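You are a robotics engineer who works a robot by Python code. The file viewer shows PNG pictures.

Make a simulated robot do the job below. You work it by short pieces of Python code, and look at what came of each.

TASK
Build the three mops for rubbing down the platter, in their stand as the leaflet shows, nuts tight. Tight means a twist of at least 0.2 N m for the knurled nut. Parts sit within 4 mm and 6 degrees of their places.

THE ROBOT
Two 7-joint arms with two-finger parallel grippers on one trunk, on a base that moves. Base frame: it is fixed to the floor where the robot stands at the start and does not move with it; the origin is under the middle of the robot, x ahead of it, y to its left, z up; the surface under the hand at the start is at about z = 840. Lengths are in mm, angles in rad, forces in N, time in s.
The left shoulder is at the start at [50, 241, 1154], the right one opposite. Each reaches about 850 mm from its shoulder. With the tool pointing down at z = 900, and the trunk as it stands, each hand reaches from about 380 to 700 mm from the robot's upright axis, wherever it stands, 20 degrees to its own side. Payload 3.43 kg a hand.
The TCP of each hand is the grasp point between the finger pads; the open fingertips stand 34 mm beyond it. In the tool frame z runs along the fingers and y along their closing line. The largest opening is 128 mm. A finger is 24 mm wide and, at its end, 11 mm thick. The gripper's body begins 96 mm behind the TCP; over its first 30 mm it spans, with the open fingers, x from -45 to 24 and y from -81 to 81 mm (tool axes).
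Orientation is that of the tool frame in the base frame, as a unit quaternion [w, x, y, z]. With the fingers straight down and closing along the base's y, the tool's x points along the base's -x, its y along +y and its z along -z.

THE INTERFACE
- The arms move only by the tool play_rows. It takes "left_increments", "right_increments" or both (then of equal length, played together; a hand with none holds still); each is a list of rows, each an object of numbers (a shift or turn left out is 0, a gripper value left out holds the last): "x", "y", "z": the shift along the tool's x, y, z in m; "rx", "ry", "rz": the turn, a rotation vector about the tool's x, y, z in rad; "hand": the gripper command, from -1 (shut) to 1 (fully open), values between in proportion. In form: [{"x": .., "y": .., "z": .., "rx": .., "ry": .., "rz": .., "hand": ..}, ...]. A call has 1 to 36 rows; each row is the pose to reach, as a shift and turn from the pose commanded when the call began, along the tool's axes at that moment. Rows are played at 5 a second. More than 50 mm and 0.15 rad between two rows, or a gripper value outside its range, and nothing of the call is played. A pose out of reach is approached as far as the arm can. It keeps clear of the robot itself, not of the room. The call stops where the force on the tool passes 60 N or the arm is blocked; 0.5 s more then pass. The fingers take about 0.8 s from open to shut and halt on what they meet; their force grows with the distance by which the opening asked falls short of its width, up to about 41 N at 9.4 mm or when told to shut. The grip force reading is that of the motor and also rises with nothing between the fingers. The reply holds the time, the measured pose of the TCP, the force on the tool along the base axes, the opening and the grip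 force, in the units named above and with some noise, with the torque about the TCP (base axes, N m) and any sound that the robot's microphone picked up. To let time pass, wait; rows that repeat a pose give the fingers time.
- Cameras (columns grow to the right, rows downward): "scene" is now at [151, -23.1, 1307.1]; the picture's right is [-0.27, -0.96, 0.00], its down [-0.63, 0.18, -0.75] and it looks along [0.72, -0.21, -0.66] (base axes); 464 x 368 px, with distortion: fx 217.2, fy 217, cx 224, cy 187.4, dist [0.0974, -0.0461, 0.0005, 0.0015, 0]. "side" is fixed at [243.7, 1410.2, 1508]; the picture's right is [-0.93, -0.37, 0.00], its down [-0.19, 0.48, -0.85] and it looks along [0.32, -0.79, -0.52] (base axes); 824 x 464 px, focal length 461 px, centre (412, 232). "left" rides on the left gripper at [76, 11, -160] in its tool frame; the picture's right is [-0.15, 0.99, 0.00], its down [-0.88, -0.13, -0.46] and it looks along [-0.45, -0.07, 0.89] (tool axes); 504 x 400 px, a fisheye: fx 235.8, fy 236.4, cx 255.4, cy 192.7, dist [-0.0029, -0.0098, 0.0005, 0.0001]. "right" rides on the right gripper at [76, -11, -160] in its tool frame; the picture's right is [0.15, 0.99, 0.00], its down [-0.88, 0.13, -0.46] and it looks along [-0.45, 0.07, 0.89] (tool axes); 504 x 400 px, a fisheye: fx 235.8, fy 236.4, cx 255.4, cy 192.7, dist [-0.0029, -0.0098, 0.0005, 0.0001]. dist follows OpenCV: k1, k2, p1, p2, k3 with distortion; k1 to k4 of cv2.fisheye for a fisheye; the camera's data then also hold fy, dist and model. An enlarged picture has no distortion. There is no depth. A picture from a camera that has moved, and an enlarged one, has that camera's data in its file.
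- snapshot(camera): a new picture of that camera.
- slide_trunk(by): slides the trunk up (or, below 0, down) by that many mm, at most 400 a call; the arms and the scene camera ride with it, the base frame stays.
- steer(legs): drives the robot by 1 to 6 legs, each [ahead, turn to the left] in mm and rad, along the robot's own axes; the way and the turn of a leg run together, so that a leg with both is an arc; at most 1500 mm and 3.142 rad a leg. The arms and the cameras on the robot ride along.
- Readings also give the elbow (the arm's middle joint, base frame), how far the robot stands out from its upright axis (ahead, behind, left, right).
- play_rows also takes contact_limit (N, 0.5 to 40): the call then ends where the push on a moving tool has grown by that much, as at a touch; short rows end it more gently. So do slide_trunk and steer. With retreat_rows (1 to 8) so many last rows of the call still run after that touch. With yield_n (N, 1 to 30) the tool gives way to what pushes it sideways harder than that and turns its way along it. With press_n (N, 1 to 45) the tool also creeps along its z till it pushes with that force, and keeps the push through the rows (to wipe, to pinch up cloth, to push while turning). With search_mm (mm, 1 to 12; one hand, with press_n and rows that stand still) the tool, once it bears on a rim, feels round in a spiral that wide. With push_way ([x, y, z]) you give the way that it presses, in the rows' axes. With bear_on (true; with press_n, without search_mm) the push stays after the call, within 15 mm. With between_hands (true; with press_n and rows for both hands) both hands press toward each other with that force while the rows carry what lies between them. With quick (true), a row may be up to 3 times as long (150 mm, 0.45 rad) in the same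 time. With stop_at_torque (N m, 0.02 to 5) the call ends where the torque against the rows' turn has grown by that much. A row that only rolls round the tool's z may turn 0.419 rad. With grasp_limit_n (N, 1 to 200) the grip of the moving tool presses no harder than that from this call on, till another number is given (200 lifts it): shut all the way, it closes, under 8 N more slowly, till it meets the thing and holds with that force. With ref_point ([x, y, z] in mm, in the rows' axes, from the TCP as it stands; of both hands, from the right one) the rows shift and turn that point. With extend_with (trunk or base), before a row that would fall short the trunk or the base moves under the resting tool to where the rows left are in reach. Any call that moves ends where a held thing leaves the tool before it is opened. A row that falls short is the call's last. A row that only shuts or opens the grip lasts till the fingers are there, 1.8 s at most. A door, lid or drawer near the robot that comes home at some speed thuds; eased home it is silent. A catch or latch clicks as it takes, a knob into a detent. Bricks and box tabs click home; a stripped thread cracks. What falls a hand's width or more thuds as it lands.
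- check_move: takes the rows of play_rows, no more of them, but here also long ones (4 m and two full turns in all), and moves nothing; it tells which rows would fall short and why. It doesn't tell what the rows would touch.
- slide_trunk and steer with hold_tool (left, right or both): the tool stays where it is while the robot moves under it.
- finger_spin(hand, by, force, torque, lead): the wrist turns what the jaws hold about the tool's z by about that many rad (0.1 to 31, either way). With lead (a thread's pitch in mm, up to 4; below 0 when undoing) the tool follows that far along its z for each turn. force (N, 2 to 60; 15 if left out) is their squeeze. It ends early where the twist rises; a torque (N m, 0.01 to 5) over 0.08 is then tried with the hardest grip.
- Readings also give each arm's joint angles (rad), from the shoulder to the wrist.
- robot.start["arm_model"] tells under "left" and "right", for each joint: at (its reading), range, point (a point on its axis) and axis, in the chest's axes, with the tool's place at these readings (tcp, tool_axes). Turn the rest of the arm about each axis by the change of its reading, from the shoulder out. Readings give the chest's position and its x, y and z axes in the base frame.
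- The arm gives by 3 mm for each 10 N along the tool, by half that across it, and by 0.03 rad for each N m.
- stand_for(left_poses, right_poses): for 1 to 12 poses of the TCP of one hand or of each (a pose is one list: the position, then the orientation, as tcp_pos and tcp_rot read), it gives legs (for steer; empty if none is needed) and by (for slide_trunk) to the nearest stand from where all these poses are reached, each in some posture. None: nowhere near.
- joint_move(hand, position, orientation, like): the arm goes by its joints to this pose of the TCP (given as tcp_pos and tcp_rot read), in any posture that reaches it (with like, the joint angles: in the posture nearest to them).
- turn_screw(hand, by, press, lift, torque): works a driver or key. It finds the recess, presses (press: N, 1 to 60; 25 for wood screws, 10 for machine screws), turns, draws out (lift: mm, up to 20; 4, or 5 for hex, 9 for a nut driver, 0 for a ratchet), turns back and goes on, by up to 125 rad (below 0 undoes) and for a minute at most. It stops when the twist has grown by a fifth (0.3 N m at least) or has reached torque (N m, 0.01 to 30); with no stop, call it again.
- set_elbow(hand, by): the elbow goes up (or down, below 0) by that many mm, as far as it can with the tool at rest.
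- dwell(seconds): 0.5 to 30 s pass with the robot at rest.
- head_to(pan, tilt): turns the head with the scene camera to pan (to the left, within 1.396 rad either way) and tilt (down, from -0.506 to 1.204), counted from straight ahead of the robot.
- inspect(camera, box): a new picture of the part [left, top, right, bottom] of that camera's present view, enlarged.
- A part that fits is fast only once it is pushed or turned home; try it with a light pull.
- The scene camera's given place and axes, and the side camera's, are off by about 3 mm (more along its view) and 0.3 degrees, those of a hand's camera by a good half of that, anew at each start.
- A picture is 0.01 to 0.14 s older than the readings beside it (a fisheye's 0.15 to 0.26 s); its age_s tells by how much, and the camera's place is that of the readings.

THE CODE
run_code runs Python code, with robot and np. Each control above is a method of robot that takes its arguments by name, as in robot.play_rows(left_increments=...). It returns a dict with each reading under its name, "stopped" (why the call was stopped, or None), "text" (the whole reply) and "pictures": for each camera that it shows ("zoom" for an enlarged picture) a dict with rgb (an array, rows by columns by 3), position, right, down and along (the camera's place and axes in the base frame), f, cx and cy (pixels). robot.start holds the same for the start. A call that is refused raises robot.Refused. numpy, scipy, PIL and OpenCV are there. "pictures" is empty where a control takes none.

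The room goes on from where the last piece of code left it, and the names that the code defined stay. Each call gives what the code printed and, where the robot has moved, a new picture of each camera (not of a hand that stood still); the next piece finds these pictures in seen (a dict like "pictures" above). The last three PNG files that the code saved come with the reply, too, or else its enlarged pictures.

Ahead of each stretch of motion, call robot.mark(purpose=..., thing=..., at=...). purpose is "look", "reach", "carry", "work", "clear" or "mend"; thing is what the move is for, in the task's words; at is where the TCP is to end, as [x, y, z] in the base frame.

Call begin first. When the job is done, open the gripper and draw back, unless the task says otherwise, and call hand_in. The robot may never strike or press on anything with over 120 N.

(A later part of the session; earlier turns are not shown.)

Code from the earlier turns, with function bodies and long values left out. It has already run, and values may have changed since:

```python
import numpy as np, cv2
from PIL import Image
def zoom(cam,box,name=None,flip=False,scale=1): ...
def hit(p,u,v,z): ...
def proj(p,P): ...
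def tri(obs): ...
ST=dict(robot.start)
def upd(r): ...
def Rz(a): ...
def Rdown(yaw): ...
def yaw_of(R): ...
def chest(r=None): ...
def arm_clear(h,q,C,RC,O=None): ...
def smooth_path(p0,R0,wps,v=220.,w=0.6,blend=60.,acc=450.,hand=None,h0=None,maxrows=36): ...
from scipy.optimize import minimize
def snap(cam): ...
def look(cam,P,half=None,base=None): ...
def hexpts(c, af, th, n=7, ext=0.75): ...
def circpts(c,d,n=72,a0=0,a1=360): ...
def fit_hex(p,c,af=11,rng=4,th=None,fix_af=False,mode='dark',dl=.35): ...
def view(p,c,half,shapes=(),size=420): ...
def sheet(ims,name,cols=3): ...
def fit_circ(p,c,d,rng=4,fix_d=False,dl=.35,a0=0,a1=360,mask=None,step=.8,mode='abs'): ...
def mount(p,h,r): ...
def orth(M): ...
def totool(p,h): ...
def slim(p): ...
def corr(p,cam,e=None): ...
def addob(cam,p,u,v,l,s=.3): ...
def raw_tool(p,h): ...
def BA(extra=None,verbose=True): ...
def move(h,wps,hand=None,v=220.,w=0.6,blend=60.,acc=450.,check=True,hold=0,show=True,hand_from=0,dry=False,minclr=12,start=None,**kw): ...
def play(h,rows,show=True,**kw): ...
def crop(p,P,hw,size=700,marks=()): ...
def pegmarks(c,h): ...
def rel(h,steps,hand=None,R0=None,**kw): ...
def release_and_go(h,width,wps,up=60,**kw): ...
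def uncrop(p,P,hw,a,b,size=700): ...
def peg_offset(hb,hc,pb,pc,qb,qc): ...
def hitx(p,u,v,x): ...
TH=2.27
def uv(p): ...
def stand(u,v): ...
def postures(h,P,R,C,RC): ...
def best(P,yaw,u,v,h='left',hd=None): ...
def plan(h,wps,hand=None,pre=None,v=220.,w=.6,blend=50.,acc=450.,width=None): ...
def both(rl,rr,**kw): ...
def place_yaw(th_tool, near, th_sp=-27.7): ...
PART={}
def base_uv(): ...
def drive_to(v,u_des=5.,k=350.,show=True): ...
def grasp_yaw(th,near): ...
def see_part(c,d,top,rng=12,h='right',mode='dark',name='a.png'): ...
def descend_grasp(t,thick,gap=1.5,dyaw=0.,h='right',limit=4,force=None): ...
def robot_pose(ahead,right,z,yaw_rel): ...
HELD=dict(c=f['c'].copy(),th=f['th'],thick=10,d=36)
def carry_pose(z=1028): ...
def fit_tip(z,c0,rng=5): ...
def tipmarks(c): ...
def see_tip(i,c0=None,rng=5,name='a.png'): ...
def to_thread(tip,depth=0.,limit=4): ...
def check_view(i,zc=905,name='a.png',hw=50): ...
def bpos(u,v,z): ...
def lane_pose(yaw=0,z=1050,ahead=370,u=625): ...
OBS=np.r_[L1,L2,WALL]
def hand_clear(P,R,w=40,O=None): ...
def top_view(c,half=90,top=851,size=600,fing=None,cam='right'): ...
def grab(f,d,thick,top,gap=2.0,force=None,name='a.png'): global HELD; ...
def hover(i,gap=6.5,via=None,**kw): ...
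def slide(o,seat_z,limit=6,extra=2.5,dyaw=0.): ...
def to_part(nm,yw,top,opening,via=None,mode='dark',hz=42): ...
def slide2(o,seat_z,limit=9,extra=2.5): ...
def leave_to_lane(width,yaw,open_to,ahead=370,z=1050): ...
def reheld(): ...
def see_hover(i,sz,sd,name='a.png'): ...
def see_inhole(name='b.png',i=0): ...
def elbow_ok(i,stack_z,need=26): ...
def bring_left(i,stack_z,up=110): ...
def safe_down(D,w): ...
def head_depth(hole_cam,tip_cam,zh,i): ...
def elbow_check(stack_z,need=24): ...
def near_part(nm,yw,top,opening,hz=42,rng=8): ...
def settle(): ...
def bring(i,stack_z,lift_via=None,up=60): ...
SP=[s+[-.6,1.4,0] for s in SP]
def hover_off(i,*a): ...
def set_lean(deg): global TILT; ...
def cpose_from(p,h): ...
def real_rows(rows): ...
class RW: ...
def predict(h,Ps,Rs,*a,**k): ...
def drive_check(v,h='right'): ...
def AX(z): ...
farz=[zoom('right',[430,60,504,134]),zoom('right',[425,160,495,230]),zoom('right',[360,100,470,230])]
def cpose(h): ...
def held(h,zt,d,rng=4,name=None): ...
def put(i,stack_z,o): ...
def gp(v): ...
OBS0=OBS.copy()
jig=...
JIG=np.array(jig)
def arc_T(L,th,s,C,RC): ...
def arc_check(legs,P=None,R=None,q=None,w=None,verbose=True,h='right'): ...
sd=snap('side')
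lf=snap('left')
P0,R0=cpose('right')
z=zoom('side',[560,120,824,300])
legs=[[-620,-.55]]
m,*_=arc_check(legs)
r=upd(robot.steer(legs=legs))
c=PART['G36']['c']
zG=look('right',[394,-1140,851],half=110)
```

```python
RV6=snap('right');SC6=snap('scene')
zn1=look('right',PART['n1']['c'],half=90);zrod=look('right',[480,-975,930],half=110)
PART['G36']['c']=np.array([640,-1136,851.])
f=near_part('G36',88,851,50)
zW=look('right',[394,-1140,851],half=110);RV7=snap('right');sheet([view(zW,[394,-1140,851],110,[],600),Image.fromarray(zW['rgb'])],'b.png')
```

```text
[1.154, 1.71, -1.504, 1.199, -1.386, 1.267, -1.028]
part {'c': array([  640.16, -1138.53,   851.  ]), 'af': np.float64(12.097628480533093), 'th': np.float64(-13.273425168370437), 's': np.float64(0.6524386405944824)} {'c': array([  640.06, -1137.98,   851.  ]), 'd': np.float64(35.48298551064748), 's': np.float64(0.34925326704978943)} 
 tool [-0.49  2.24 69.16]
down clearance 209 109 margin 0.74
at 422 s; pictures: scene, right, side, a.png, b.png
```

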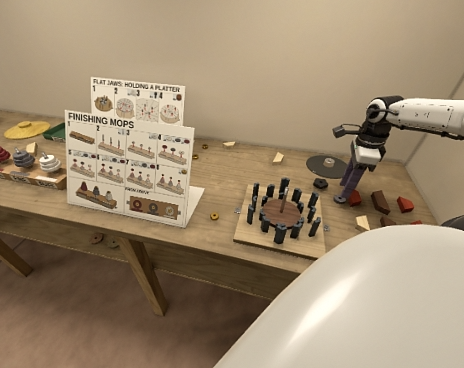

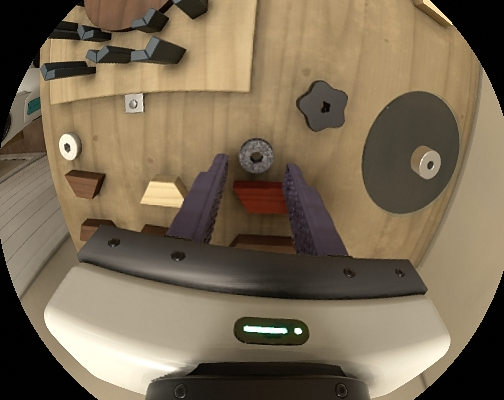

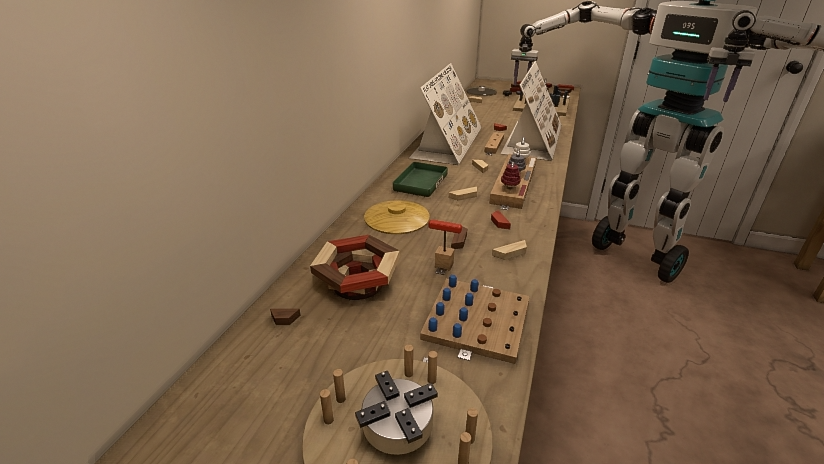

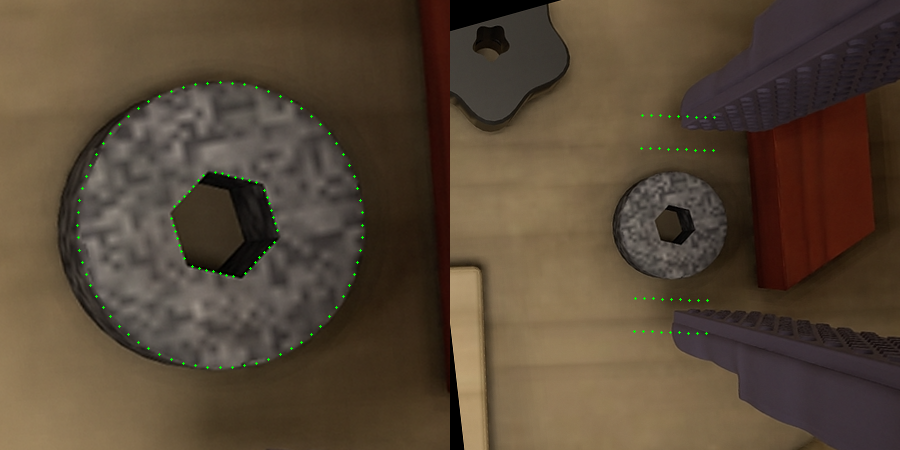

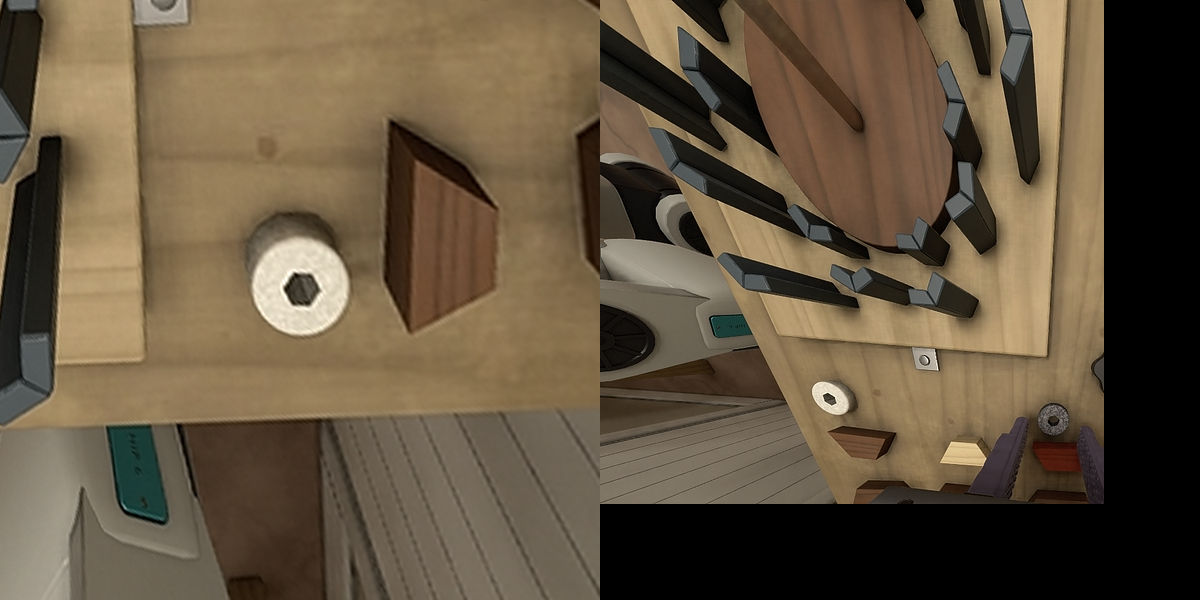

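```python
settle()
f,g,z=see_part(f['c'],36,851,rng=5,name=None)
zW=look('right',[398,-1140,851],half=30);fw=fit_hex(zW,[398,-1140.5,851],12,5,mode='dark');print(fw)
PART['W36']=dict(c=fw['c'],th=fw['th'],d=36)
view(zW,fw['c'],30,[hexpts(fw['c'],fw['af'],fw['th'])[0],circpts(fw['c'],35.5)[0]]).save('a.png')
grab(f,36,12,851,gap=3,name='b.png');print(HELD,place_yaw(HELD['th'],62))
def legs_to(u,v,hd=None,k=.0):
    """two arcs from the present stand to (u,v,heading)"""
    C,RC=chest();h0=np.arctan2(RC[1,0],RC[0,0]);h1=np.radians(90+TH if hd is None else hd);T=bpos(u,v,0)[:2]
    def end(x):
        C1,R1,_=arc_T(x[0],x[1],1,C,RC);C2,R2,_=arc_T(x[2],x[3],1,C1,R1);return C2
    def cost(x):
        return np.sum((end(x)[:2]-T)**2)/25+((h0+x[1]+x[3]-h1)/.012)**2+((x[0]-x[2])/300)**2+(x[1]**2+x[3]**2)
    L=np.linalg.norm(T-C[:2])*np.sign((T-C[:2])@RC[:2,0])
    o=minimize(cost,[L/2,(h1-h0)/2,L/2,(h1-h0)/2],method='Powell');x=o.x
    return [[float(x[0]),float(x[1])],[float(x[2]),float(x[3])]]
def leg_to(u,v,hd=None,su=10,sv=25,sh=.03):
    C,RC=chest();h0=np.arctan2(RC[1,0],RC[0,0]);h1=np.radians(90+TH if hd is None else hd)
    def cost(x):
        e=uv(arc_T(x[0],x[1],1,C,RC)[0])-[u,v];return (e[0]/su)**2+(e[1]/sv)**2+((h0+x[1]-h1)/sh)**2
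    T=bpos(u,v,0)[:2];L=np.linalg.norm(T-C[:2])*np.sign((T-C[:2])@RC[:2,0])
    x=minimize(cost,[L,h1-h0],method='Powell').x;return [[float(x[0]),float(x[1])]]
vs=uv(SP[1])[1]-490
P0,R0=cpose('right');lp=robot_pose(370,600,1068,75)
Ps,Rs,_=smooth_path(P0,R0,[(P0+[0,0,150],R0),lp],220,.6,[50,50],450);hc,ac,mg,q=predict('right',Ps,Rs,36)
print(min(hand_clear(p,R,36,JIG) for p,R in zip(Ps,Rs)))
for legs in(legs_to(8,vs),leg_to(8,vs)):
    print(np.round(legs,3).tolist());arc_check(legs,*lp,q,36)
```

```text
part {'c': array([  640.42, -1139.26,   851.  ]), 'af': np.float64(12.097716723132535), 'th': np.float64(-13.26413407638995), 's': np.float64(0.6305729150772095)} {'c': array([  640.31, -1138.71,   851.  ]), 'd': np.float64(35.444736436357104), 's': np.float64(0.3392779231071472)} 
 tool [-1.42  2.55 69.16]
{'c': array([  398.22, -1141.72,   851.  ]), 'af': np.float64(11.977418700290903), 'th': np.float64(-2.6743150919753518), 's': np.float64(0.8626826405525208)}
shift [-0.52  0.66] 44.65520955013312
t 426.0 stopped: None
  right [  640.9 -1137.    876.1] yaw 87.9 z-axis [-0.16  0.  ] w 34.5 gf 23.9 F [0.3, -0.9, 0.0] T [0.02, 0.0, 0.02] 
     q [1.087, 1.642, -1.587, 1.126, -1.309, 1.141, -1.066] elb [389.4, -1242.0, 1229.6]
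  base [-113.2, -1007.5, 1.041] chest [-114.6, -1009.5, 1231.3] out [392.0, 280.0, 574.0, 786.0]
  TEXT: ["right joints allow a turn about the tool's z of: [4.014, -1.92]"]
  cpose [  639.63 -1137.02   874.37]
held [-1.11  1.71 23.37] af 12.01 th -19.2 s 0.52 d 35.3
{'c': array([-1.11,  1.71, 23.37]), 'th': np.float64(-19.194154566708647), 'thick': 12, 'd': 36, 'af': np.float64(12.011699508288345)} 73.10584543329135
pred: rows 13 hand clr 207 arm clr 102 margin 0.19 [ 1.33  1.53 -1.09  1.43 -1.62  1.81  0.16] [  402. -1215.  1233.]
58.41086773842617
[[275.209, 0.217], [238.783, 0.349]]
arc: hand clr 67 at [  550. -1014.] arm clr 69 end base [   8. -524.] hd 92.3 hand [ 608. -154.] yaw 77
[[529.035, 0.541]]
arc: hand clr 67 at [  550. -1014.] arm clr 69 end base [  -2. -504.] hd 90.8 hand [ 607. -149.] yaw 76
at 426 s; pictures: scene, right, side, a.png, b.png
```

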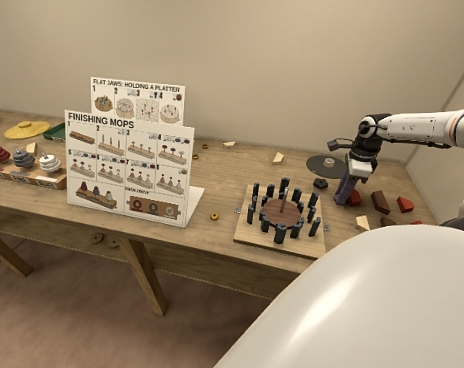

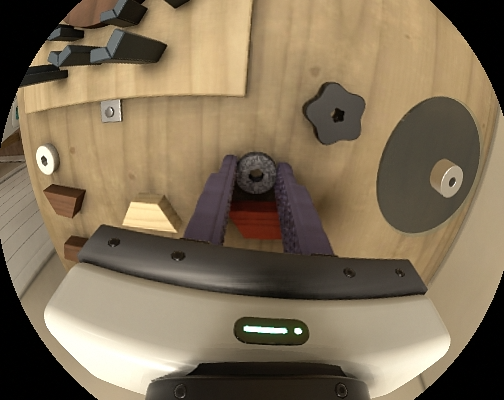

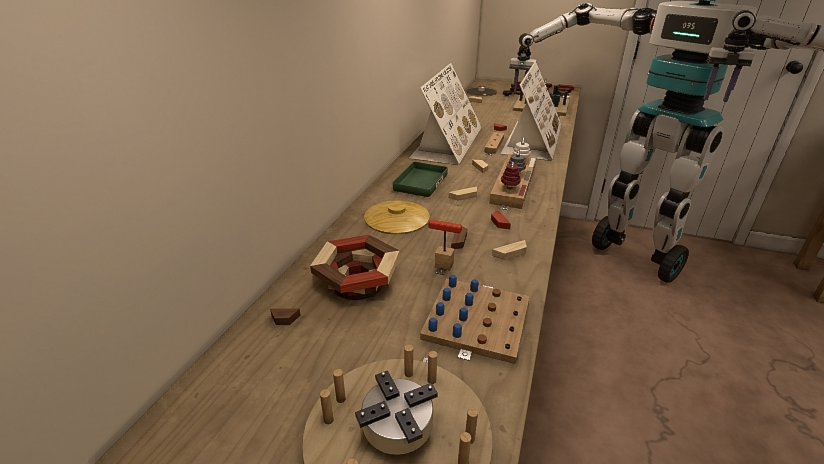

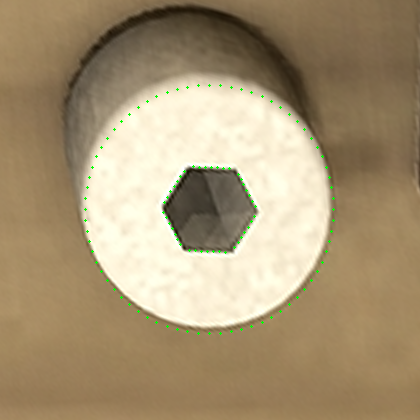

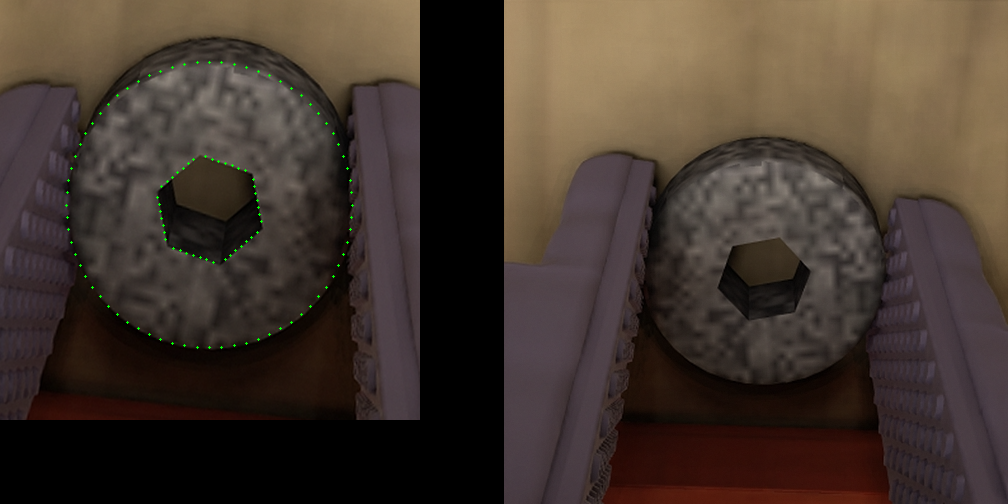

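```python
robot.mark(purpose='carry',thing='grey 36 mm felt disc onto the FINE spindle',at=[446,-16,970])
def bring_arc(i,stack_z,lp,up=150,yp=None,legs=None,minc=40):
    P0,R0=cpose('right')
    move('right',[(P0+[0,0,up],R0),lp],blend=[50,50],w=.72,show=False)
    vs=uv(SP[i])[1]-490
    legs=legs or leg_to(6,vs,sv=18)
    m,*_=arc_check(legs)
    if m<minc: raise RuntimeError('arc clearance')
    r=upd(robot.steer(legs=legs));print(np.round(legs,3).tolist(),r['stopped'],base_uv(),r['right_joint angles'])
    if ST['right_joint angles'][0]<1.45 and i>0:
        r=upd(robot.set_elbow(hand='right',by=35));print('elbow up',r['right_elbow'],r['right_joint angles'])
bring_arc(1,933.5,robot_pose(400,600,1066,73))
yp=place_yaw(HELD['th'],62)
hover(1,via=[(SP[1]+[90,-8,78],Rdown(yp))],show=False);print(cpose('right')[0],ST['right_joint angles'],ST['right_gripper_width'])
elbow_check(933.5);settle()
o=hover_off(1);print(o)
```

```text
arc: hand clr 76 at [ 635. -310.] arm clr 64 end base [  -5. -513.] hd 90.7 hand [ 604. -130.] yaw 74
[[519.122, 0.539]] None (array([  -0.47, -509.18]), np.float64(-2.075195100301418)) [1.367, 1.433, -1.1, 1.34, -1.669, 1.822, 0.18]
elbow up [564.8, -402.5, 1261.9] [2.168, 1.431, -2.026, 1.339, -1.532, 1.717, 0.183]
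[ 444.74  -17.15 1004.25] [1.977, 1.073, -2.124, 1.477, -1.363, 1.407, 0.632] 34.5
held moved [ 0.04 -0.01] th -18.5 s 0.33
tip score 0.08 n 15
gap 6.3 {'rim': array([-0.81,  2.67]), 'nb0': array([-0.32,  2.34]), 'tip': array([1.59, 0.72])}
[ -0.56   2.51 -50.31]
at 437 s; pictures: scene, right, left, side, c.png
```

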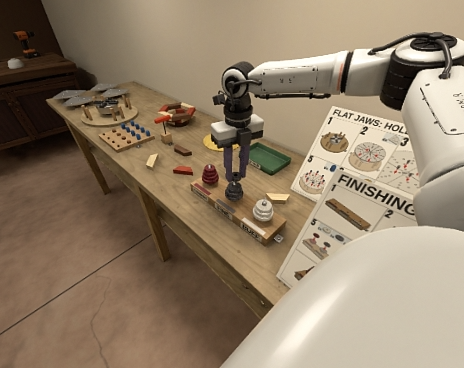

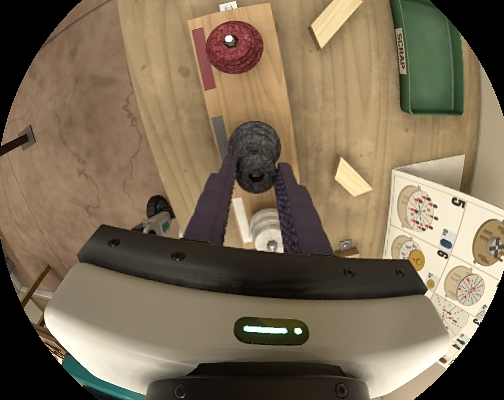

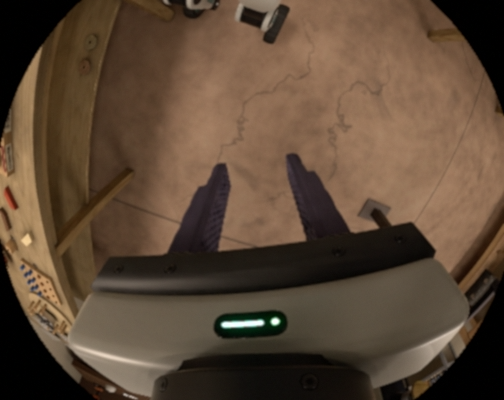

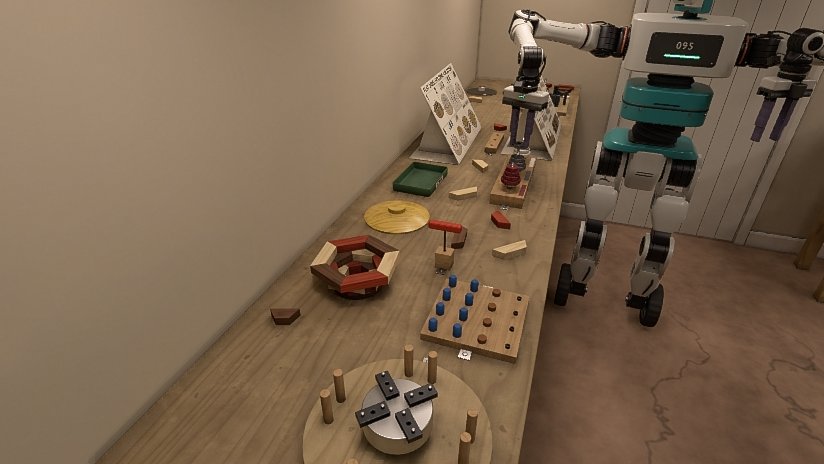

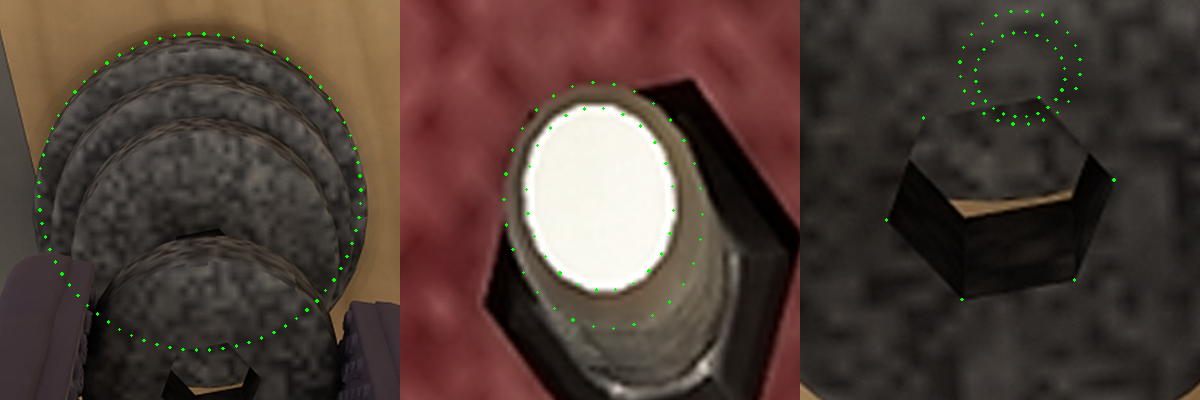

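```python
r=put(1,933.5,o)
```

```text
clr 104 stopped True F [-0.1, 1.0, 0.4] above seat by 4.8 chest z 1232.1
held moved [-0.01  0.05] th -17.7 s 0.32
in hole: offset [ 0.34 -0.37 12.21] tool [ -0.27   0.46 -12.21] s 0.67
['the right tool went since the first touch: [0.2, 1.0, 0.0]'] None t 456.5 above 3.5
at 456 s; pictures: scene, right, side, a.png
```

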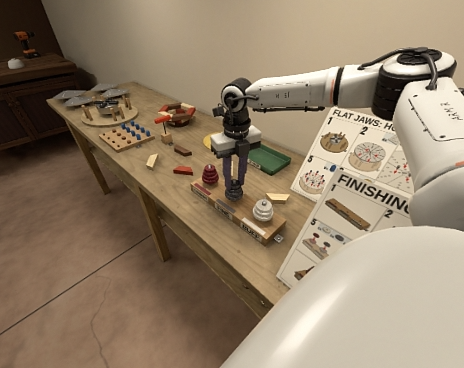

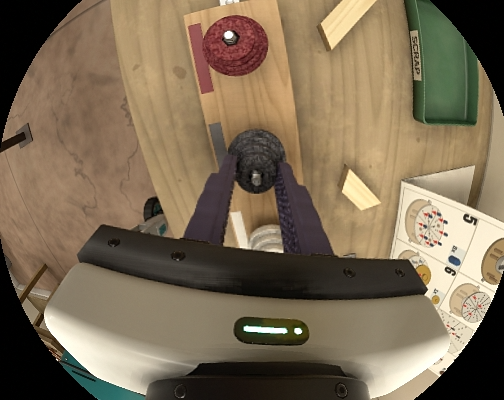

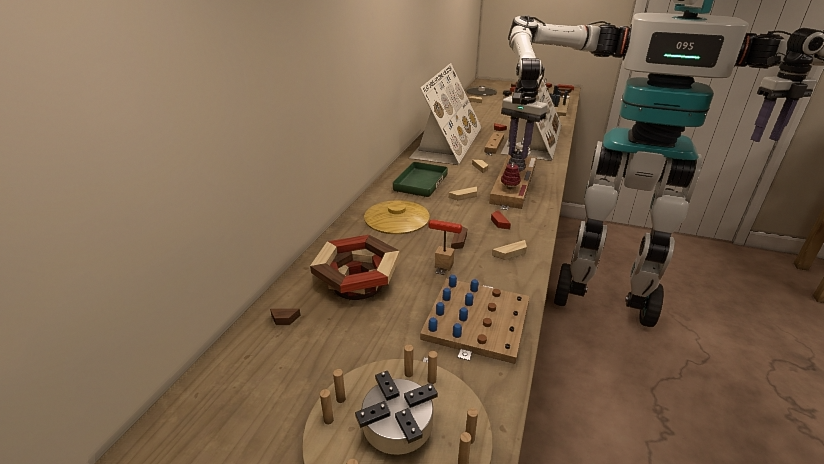

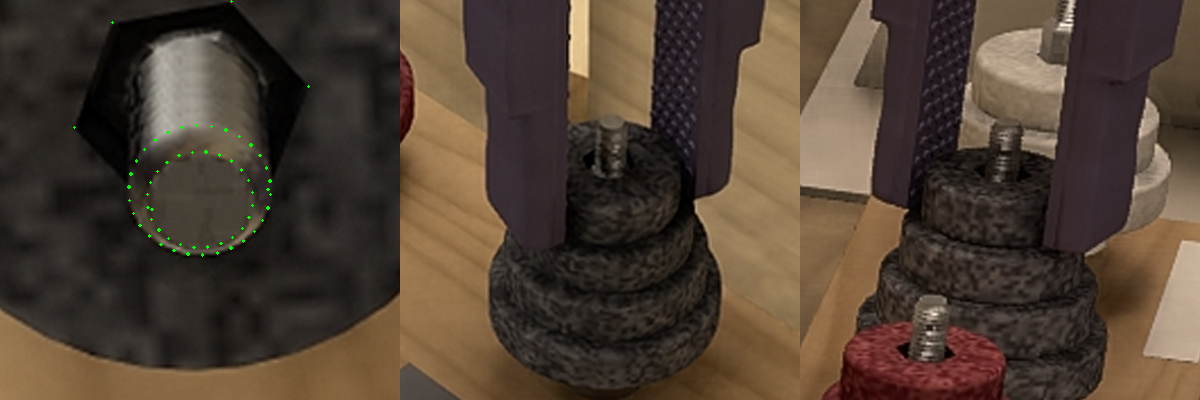

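```python
c=np.array([480,-975,950.])
a=crop(SC6,c,90,600);b=Image.fromarray(zrod['rgb']);sheet([a,b],'a.png')
print(proj(SC6,c),proj(zrod,c))
P0,R0=cpose('right');G=PART['W36']['c']+[0,0,25]
for (ah,rt,zz,yr) in[(340,600,1075,100),(370,570,1075,100)]:
  lp=robot_pose(ah,rt,zz,yr)
  Ps,Rs,_=smooth_path(P0,R0,[(P0+[0,0,55],R0),lp],220,.6,[18,50],450)
  hc,ac,mg,q=predict('right',Ps,Rs,52)
  for legs in([[-520,-.8]],[[-560,-.9]],[[-580,-1.0]],[[-540,-.65]]):
    m,C,RC,P,R=arc_check(legs,*lp,q,52)
    Ps,Rs,_=smooth_path(P,R,[(G+[0,0,150],Rdown(87)),(G,Rdown(87))],220,.6,40,450)
    predict('right',Ps,Rs,52,q0=q,C=C,RC=RC);print('    jig',min(hand_clear(p,R,52,JIG) for p,R in zip(Ps,Rs)))
```

```text
[[290.91 199.95]] [[298.21 307.26]]
pred: rows 10 hand clr 95 arm clr 65 margin 0.15 [ 2.22  1.63 -1.93  1.53 -1.62  1.85 -0.27] [ 572. -452. 1228.]
arc: hand clr 50 at [  520. -1043.] arm clr 43 end base [-214. -969.] hd 44.4 hand [  441. -1186.] yaw 54
pred: rows 11 hand clr 187 arm clr 9 margin 0.15 [ 2.04  1.8  -2.35  1.89 -1.77  1.3  -0.58] [  211. -1362.  1195.]
    jig 55.58796112409608
arc: hand clr 50 at [  532. -1014.] arm clr -15 end base [-253. -988.] hd 38.6 hand [  377. -1270.] yaw 49
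pred: rows 12 hand clr 101 arm clr -15 margin 0.16 [ 1.82  1.4  -2.25  1.67 -1.57  1.14 -0.59] [  219. -1348.  1238.]
    jig 55.58796112409608
arc: hand clr 32 at [  314. -1331.] arm clr -47 end base [-284. -988.] hd 32.9 hand [  314. -1331.] yaw 43
pred: rows 13 hand clr 38 arm clr -45 margin 0.16 [ 1.7   1.14 -2.15  1.43 -1.44  1.12 -0.7 ] [  199. -1326.  1241.]
    jig 55.58796112409608
arc: hand clr 53 at [  533. -1031.] arm clr 65 end base [ -188. -1006.] hd 53.0 hand [  492. -1123.] yaw 63
pred: rows 10 hand clr 233 arm clr -3 margin 0.07 [ 2.14  2.14 -2.31  2.07 -1.95  1.51 -0.54] [  215. -1379.  1139.]
    jig 55.58796112409608
pred: rows 9 hand clr 112 arm clr 78 margin 0.21 [ 2.19  1.54 -1.97  1.54 -1.56  1.8  -0.17] [ 570. -430. 1244.]
arc: hand clr 42 at [  494. -1049.] arm clr 59 end base [-214. -969.] hd 44.4 hand [  443. -1143.] yaw 54
pred: rows 11 hand clr 228 arm clr 9 margin 0.20 [ 2.03  1.79 -2.35  1.89 -1.77  1.3  -0.58] [  212. -1362.  1196.]
    jig 55.58796112409608
arc: hand clr 41 at [  504. -1025.] arm clr -1 end base [-253. -988.] hd 38.6 hand [  383. -1228.] yaw 49
pred: rows 12 hand clr 142 arm clr -1 margin 0.22 [ 1.81  1.4  -2.24  1.67 -1.57  1.14 -0.59] [  219. -1348.  1238.]
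    jig 55.58796112409608
arc: hand clr 41 at [  502. -1027.] arm clr -37 end base [-284. -988.] hd 32.9 hand [  325. -1290.] yaw 43
pred: rows 13 hand clr 77 arm clr -36 margin 0.22 [ 1.69  1.14 -2.14  1.43 -1.45  1.12 -0.7 ] [  198. -1327.  1240.]
    jig 55.58796112409608
arc: hand clr 43 at [  508. -1035.] arm clr 78 end base [ -188. -1006.] hd 53.0 hand [  488. -1081.] yaw 63
pred: rows 10 hand clr 233 arm clr -3 margin 0.08 [ 2.13  2.14 -2.3   2.07 -1.94  1.5  -0.54] [  216. -1379.  1140.]
    jig 55.58796112409608
at 456 s; pictures: a.png
```

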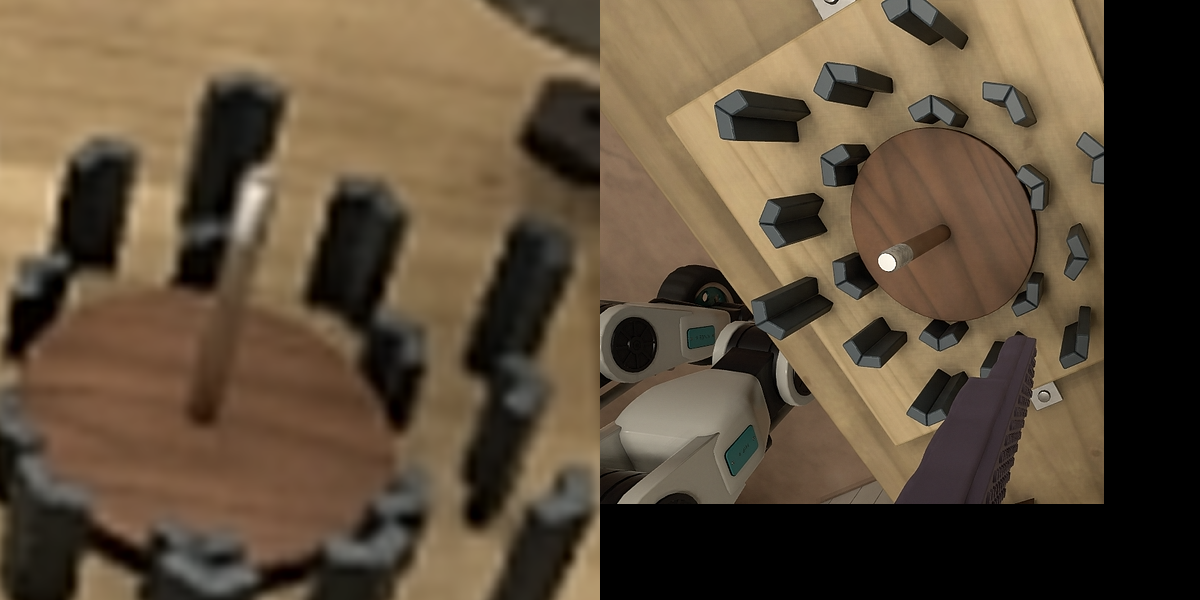

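```python
print('rod top',tri([(zrod,287,262),(farz[2],280,411)]))
print('post',tri([(zrod,326,412),(farz[2],337,400)]))
for (ah,rt,zz,yr) in[(360,570,1070,110)]:
  lp=robot_pose(ah,rt,zz,yr)
  Ps,Rs,_=smooth_path(P0,R0,[(P0+[0,0,55],R0),lp],220,.6,[18,50],450)
  hc,ac,mg,q=predict('right',Ps,Rs,52)
  for legs in([[-390,-1.0]],[[-430,-1.0]],[[-470,-1.0]],[[-400,-.85]],[[-440,-.85]],[[-430,-1.15]]):
    print(legs)
    m,C,RC,P,R=arc_check(legs,*lp,q,52)
    Ps,Rs,_=smooth_path(P,R,[(G+[0,0,150],Rdown(87)),(G,Rdown(87))],220,.6,40,450)
    predict('right',Ps,Rs,52,q0=q,C=C,RC=RC)
```

```text
rod top (array([ 496.72, -951.46,  976.8 ]), [1.5228347176743822, 1.522834717674344])
post (array([  453.85, -1039.2 ,   932.6 ]), [0.11056303301400634, 0.11056303301385599])
pred: rows 10 hand clr 91 arm clr 72 margin 0.20 [ 2.19  1.58 -1.96  1.58 -1.57  1.8  -0.35] [ 571. -439. 1237.]
[[-390, -1.0]]
arc: hand clr 36 at [  500. -1005.] arm clr 72 end base [-191. -831.] hd 32.9 hand [  409. -1138.] yaw 53
pred: rows 11 hand clr 232 arm clr 85 margin 0.20 [ 2.03  1.77 -2.34  1.75 -1.72  1.28 -0.91] [  152. -1290.  1201.]
[[-430, -1.0]]
arc: hand clr 36 at [  486. -1034.] arm clr 72 end base [-211. -864.] hd 32.9 hand [  389. -1171.] yaw 53
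pred: rows 11 hand clr 200 arm clr 64 margin 0.21 [ 1.94  1.61 -2.31  1.71 -1.64  1.2  -0.83] [  170. -1304.  1221.]
[[-470, -1.0]]
arc: hand clr 36 at [  500. -1013.] arm clr 47 end base [-230. -897.] hd 32.9 hand [  370. -1204.] yaw 53
pred: rows 11 hand clr 168 arm clr 47 margin 0.21 [ 1.86  1.48 -2.27  1.66 -1.58  1.16 -0.77] [  184. -1314.  1233.]
[[-400, -0.85]]
arc: hand clr 36 at [  491. -1029.] arm clr 72 end base [-173. -857.] hd 41.5 hand [  467. -1071.] yaw 62
pred: rows 10 hand clr 233 arm clr 84 margin 0.07 [ 2.16  2.16 -2.25  1.92 -1.92  1.52 -0.92] [  140. -1294.  1134.]
[[-440, -0.85]]
arc: hand clr 36 at [  500. -1017.] arm clr 72 end base [-190. -892.] hd 41.5 hand [  449. -1106.] yaw 62
pred: rows 10 hand clr 233 arm clr 54 margin 0.13 [ 2.11  2.   -2.31  1.9  -1.86  1.42 -0.8 ] [  164. -1323.  1161.]
[[-430, -1.15]]
arc: hand clr 36 at [ 503. -997.] arm clr 56 end base [-234. -843.] hd 24.3 hand [  314. -1236.] yaw 44
pred: rows 13 hand clr 130 arm clr 56 margin 0.21 [ 1.74  1.28 -2.19  1.48 -1.47  1.13 -0.94] [  160. -1274.  1240.]
at 456 s; pictures: none, as the robot has not moved
```

```python
JIG=np.array([bpos(u,v,937) for u in np.arange(345,575,15) for v in np.arange(-1085,-860,15)]+[[497+a,-951+b,z] for a in(-8,8) for b in(-8,8) for z in(950,965,982)])
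robot.mark(purpose='clear',thing='grey 36 mm felt disc',at=[446,-16,1030])
release_and_go('right',50,[robot_pose(360,570,1066,110)],up=55,hand2=50,show=False)
cc=np.array([446,-16,935.]);a=look('side',cc,half=110);b=look('scene',cc,half=130);sheet([crop(a,cc+[-2,55,0],60,600),crop(b,cc+[-2,55,0],110,600)],'b.png')
robot.mark(purpose='reach',thing='white 36 mm felt disc',at=[398,-1142,876])
legs=[[-400,-1.03]]
m,*_=arc_check(legs)
if m<40: raise RuntimeError('arc clearance')
r=upd(robot.steer(legs=legs));print(r['stopped'],base_uv(),cpose('right')[0],r['right_joint angles'],r['right_elbow'])
c=PART['W36']['c']
sheet([top_view(c,half=100,size=600,fing=[(87,50)])],'a.png')
Rn=Rdown(87);G=np.r_[c[:2],917];move('right',[(G+[0,0,62],Rn),(G,Rn)],blend=40,w=.72,dry=True)
```

```text
pred: rows 10 hand clr 89 arm clr 72 margin 0.21 [ 2.18  1.58 -1.96  1.58 -1.57  1.79 -0.34] [ 571. -440. 1236.]
  cpose [ 589.92 -145.18 1062.09] yaw 110.43 tilt [ 0.1  -0.11]
arc: hand clr 47 at [ 517. -977.] arm clr 71 end base [-201. -835.] hd 31.2 hand [  392. -1161.] yaw 51
None (array([-204.13, -837.37]), np.float64(-61.5145479633997)) [  432.   -1151.52  1062.24] [2.091, 1.578, -1.881, 1.576, -1.576, 1.78, -0.356] [168.8, -1282.4, 1235.6]
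pred: rows 9 hand clr 201 arm clr 80 margin 0.23 [ 1.9   1.66 -2.13  1.73 -1.64  1.35 -0.9 ] [  149. -1296.  1219.]
every row is in reach
at 464 s; pictures: scene, right, left, side, b.png, a.png
```

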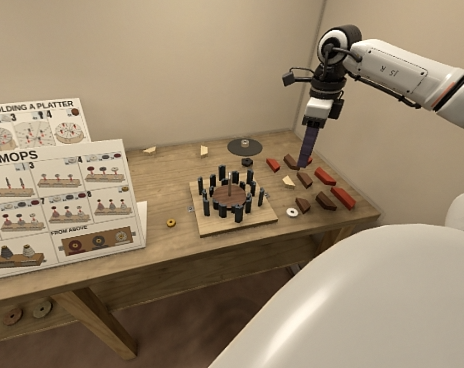

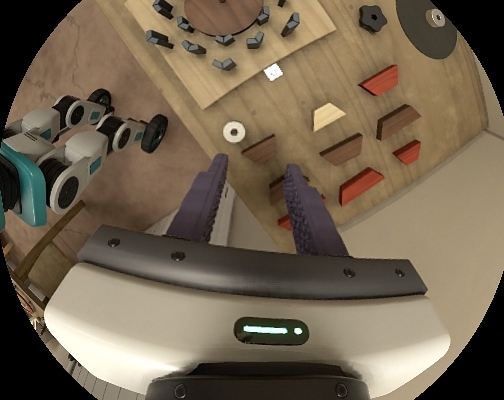

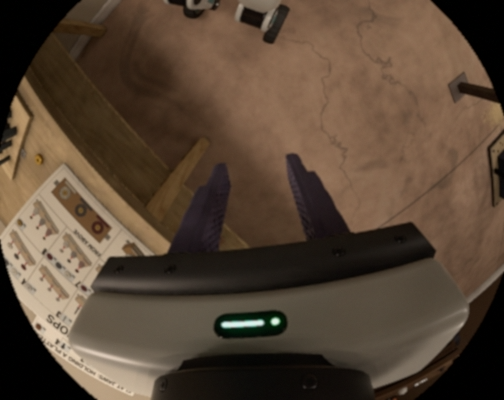

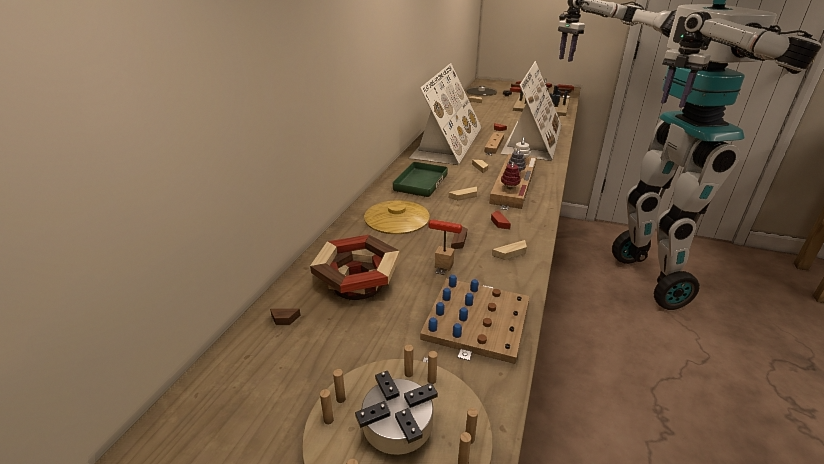

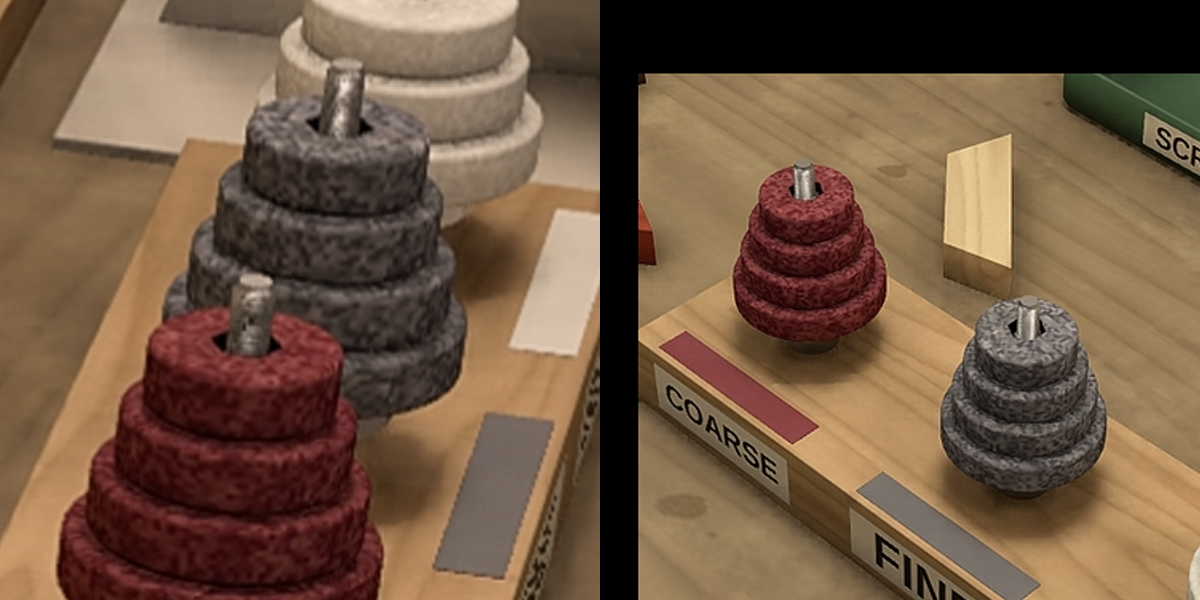

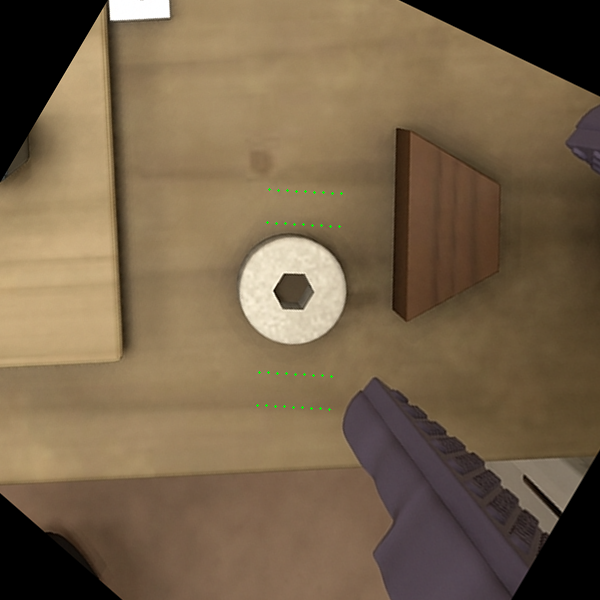

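```python
SC8=snap('scene');zn1s=look('scene',PART['n1']['c'],half=110);zn2s=look('scene',[790,-560,850],half=130);LF8=snap('left')
PART['W36']['c']=np.array([400.5,-1140,851.])
f=near_part('W36',87,851,50)
settle()
f,g,z=see_part(f['c'],36,851,rng=5,name=None)
print(ST['right_elbow'])
grab(f,36,12,851,gap=3,name='b.png');print(HELD,place_yaw(HELD['th'],62))
vs=uv(SP[2])[1]-490
P0,R0=cpose('right');lp=robot_pose(380,570,1066,90)
Ps,Rs,_=smooth_path(P0,R0,[(P0+[0,0,150],R0),lp],220,.6,[50,50],450);hc,ac,mg,q=predict('right',Ps,Rs,36)
for legs in(legs_to(8,vs),leg_to(8,vs),legs_to(0,vs+30)):
    print(np.round(legs,3).tolist());arc_check(legs,*lp,q,36)
```

```text
[1.82, 1.651, -2.046, 1.74, -1.639, 1.353, -0.881]
part {'c': array([  399.71, -1141.8 ,   851.  ]), 'af': np.float64(11.93744186078275), 'th': np.float64(-2.6405365254462048), 's': np.float64(0.8507328033447266)} {'c': array([  399.67, -1141.31,   851.  ]), 'd': np.float64(35.311425103472956), 's': np.float64(0.7834978699684143)} 
 tool [-1.26  1.93 68.1 ]
down clearance 236 83 margin 0.43
part {'c': array([  399.71, -1141.55,   851.  ]), 'af': np.float64(12.052146751386118), 'th': np.float64(-2.0800552635948932), 's': np.float64(0.8519946336746216)} {'c': array([  399.65, -1141.06,   851.  ]), 'd': np.float64(35.6206298217417), 's': np.float64(0.7774350643157959)} 
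 tool [-1.18  1.99 68.27]
[148.6, -1296.4, 1220.0]
shift [-0.28  0.1 ] 43.772741807565495
t 469.9 stopped: None
  right [  398.7 -1139.7   874.5] yaw 87.1 z-axis [ 0.23 -0.41] w 35.0 gf 21.8 F [-0.8, 0.7, -0.4] T [0.02, 0.03, 0.03] 
     q [1.728, 1.597, -2.112, 1.689, -1.632, 1.19, -0.876] elb [162.2, -1288.0, 1221.5]
  base [-171.7, -846.5, 0.537] chest [-170.9, -845.7, 1232.3] out [407.0, 280.0, 574.0, 603.0]
  TEXT: ["right joints allow a turn about the tool's z of: [3.84, -2.094]"]
  cpose [  398.5  -1140.98   875.29]
held [-2.37  2.03 24.29] af 12.11 th 28.8 s 0.65 d 35.7
{'c': array([-2.37,  2.03, 24.29]), 'th': np.float64(28.834716039980805), 'thick': 12, 'd': 36, 'af': np.float64(12.112913865508586)} 61.1347160399808
pred: rows 15 hand clr 198 arm clr 79 margin 0.24 [ 1.99  1.51 -1.79  1.51 -1.56  1.77 -0.  ] [  184. -1274.  1243.]
[[247.667, 0.338], [51.956, 0.736]]
arc: hand clr 37 at [ 578. -259.] arm clr 77 end base [   8. -639.] hd 92.3 hand [ 578. -259.] yaw 92
[[367.945, 1.027]]
arc: hand clr 53 at [  494. -1025.] arm clr 78 end base [ -17. -540.] hd 89.6 hand [ 570. -187.] yaw 90
[[229.333, 0.399], [90.236, 0.675]]
arc: hand clr 44 at [ 583. -254.] arm clr 77 end base [  -0. -609.] hd 92.3 hand [ 570. -229.] yaw 92
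at 470 s; pictures: scene, right, side, a.png, b.png
```

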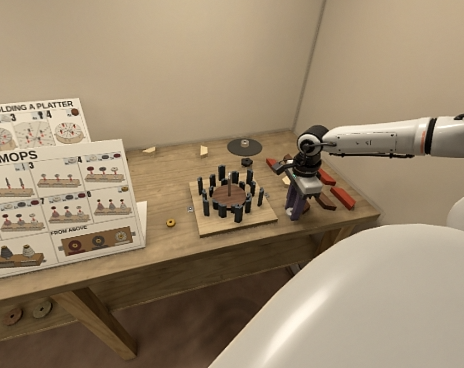

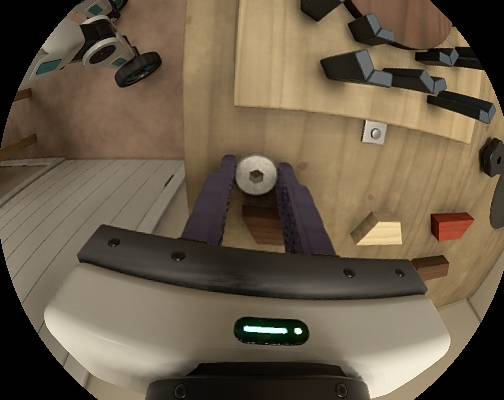

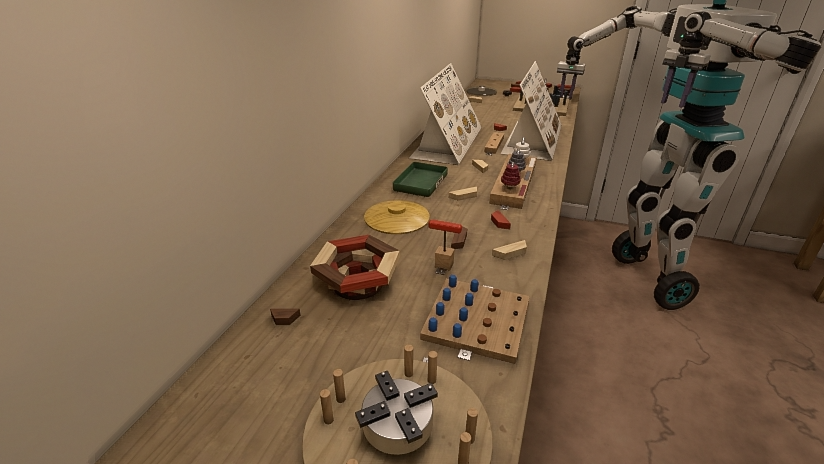

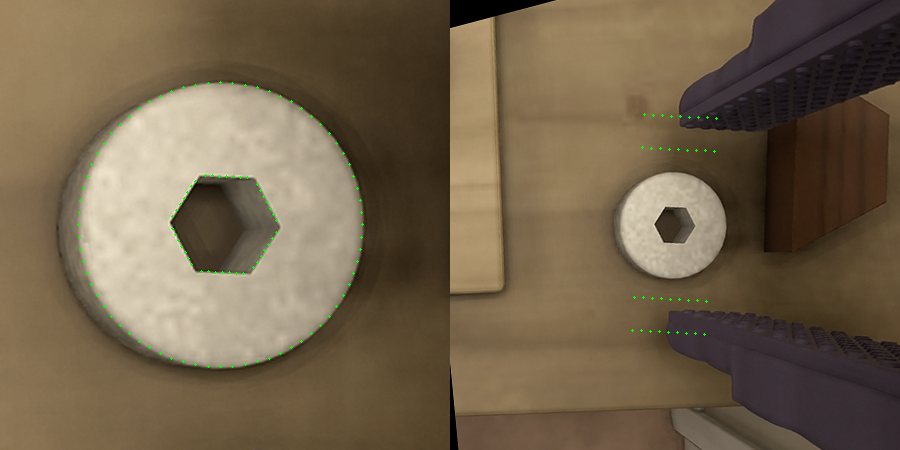

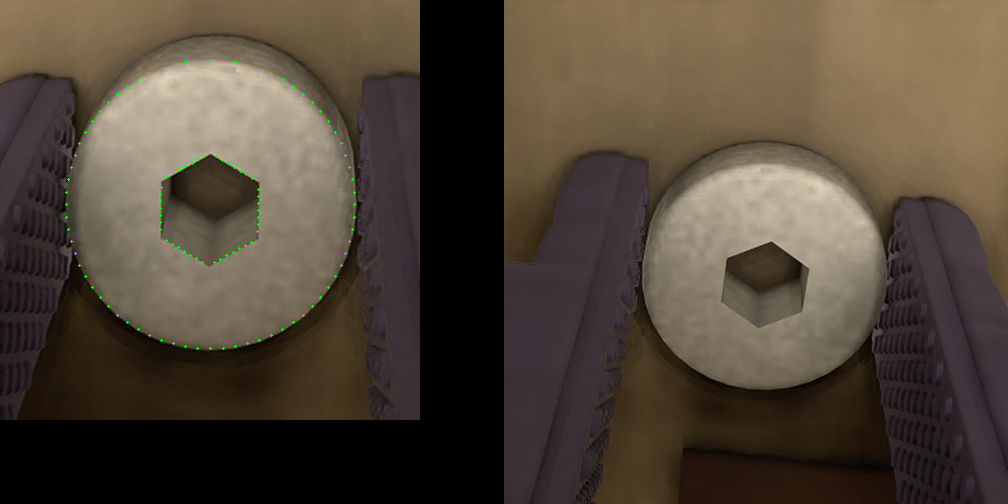

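```python
yp=place_yaw(HELD['th'],62);Rn=Rdown(yp);G=SP[2]-Rn@HELD['c']+[0,0,18.5]
for lp in(robot_pose(400,590,1066,62),robot_pose(400,600,1066,80)):
  Ps,Rs,_=smooth_path(P0,R0,[(P0+[0,0,150],R0),lp],220,.6,[50,50],450);hc,ac,mg,q=predict('right',Ps,Rs,36)
  for legs in([[365,1.03]],[[340,1.03]],[[350,.93]]):
    m,C,RC,P,R=arc_check(legs,*lp,q,36)
    Ps,Rs,_=smooth_path(P,R,[(SP[2]+[90,-8,78],Rn),(G+[0,0,22],Rn),(G-[0,0,37],Rn)],220,.6,[50,18],450)
    predict('right',Ps,Rs,52,q0=q,C=C,RC=RC)
```

```text
pred: rows 19 hand clr 191 arm clr 79 margin 0.27 [ 1.97  1.44 -1.81  1.36 -1.55  1.74  0.41] [  200. -1260.  1251.]
arc: hand clr 64 at [  522. -1028.] arm clr 85 end base [ -19. -542.] hd 89.7 hand [ 588. -169.] yaw 62
pred: rows 8 hand clr 75 arm clr 65 margin 0.28 [ 1.79  1.36 -1.91  1.75 -1.55  1.44  0.89] [ 543. -411. 1244.]
arc: hand clr 63 at [  518. -1030.] arm clr 85 end base [ -32. -563.] hd 89.7 hand [ 575. -189.] yaw 62
pred: rows 8 hand clr 75 arm clr 67 margin 0.28 [ 1.77  1.3  -1.91  1.64 -1.53  1.43  0.83] [ 526. -416. 1246.]
arc: hand clr 66 at [  516. -1040.] arm clr 84 end base [ -11. -561.] hd 84.0 hand [ 630. -250.] yaw 56
pred: rows 9 hand clr 75 arm clr 69 margin 0.28 [ 1.74  1.11 -1.88  1.6  -1.5   1.41  0.88] [ 540. -411. 1252.]
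pred: rows 16 hand clr 180 arm clr 79 margin 0.27 [ 1.97  1.43 -1.81  1.32 -1.56  1.74  0.06] [  201. -1259.  1252.]
arc: hand clr 68 at [ 661. -498.] arm clr 85 end base [ -19. -542.] hd 89.7 hand [ 598. -169.] yaw 80
pred: rows 9 hand clr 75 arm clr 65 margin 0.27 [ 1.79  1.36 -1.91  1.75 -1.55  1.44  0.89] [ 543. -411. 1244.]
arc: hand clr 67 at [ 619. -294.] arm clr 86 end base [ -32. -563.] hd 89.7 hand [ 585. -189.] yaw 80
pred: rows 9 hand clr 75 arm clr 67 margin 0.28 [ 1.77  1.3  -1.9   1.64 -1.53  1.43  0.83] [ 526. -416. 1246.]
arc: hand clr 59 at [ 672. -507.] arm clr 84 end base [ -11. -561.] hd 84.0 hand [ 640. -252.] yaw 74
pred: rows 10 hand clr 75 arm clr 69 margin 0.28 [ 1.74  1.11 -1.88  1.6  -1.5   1.41  0.88] [ 540. -411. 1252.]
at 470 s; pictures: none, as the robot has not moved
```

```python
robot.mark(purpose='carry',thing='white 36 mm felt disc onto the BUFF spindle',at=[451,-131,970])
bring_arc(2,933.5,robot_pose(400,595,1066,70),legs=[[360,1.01]])
hover(2,via=[(SP[2]+[90,8,78],Rdown(yp))],show=False);print(cpose('right')[0],ST['right_joint angles'],ST['right_gripper_width'])
elbow_check(933.5);settle()
o=hover_off(2);print(o)
```

```text
arc: hand clr 66 at [  522. -1034.] arm clr 85 end base [ -18. -548.] hd 88.6 hand [ 599. -188.] yaw 69
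[[360.0, 1.01]] None (array([ -16.08, -547.09]), np.float64(-4.029307237403902)) [1.969, 1.442, -1.801, 1.346, -1.559, 1.738, 0.243]
[ 449.93 -128.38 1005.73] [1.841, 1.302, -1.861, 1.73, -1.506, 1.527, 0.89] 35.0
held moved [ 0.01 -0.16] th -29.6 s 0.68
tip score 0.23 n 18
gap 6.9 {'rim': array([ 1.06, -1.06]), 'nb1': array([ 1.85, -0.89]), 'tip': array([ 1.51, -0.31])}
[  1.46  -0.98 -50.93]
at 480 s; pictures: scene, right, left, side, c.png
```

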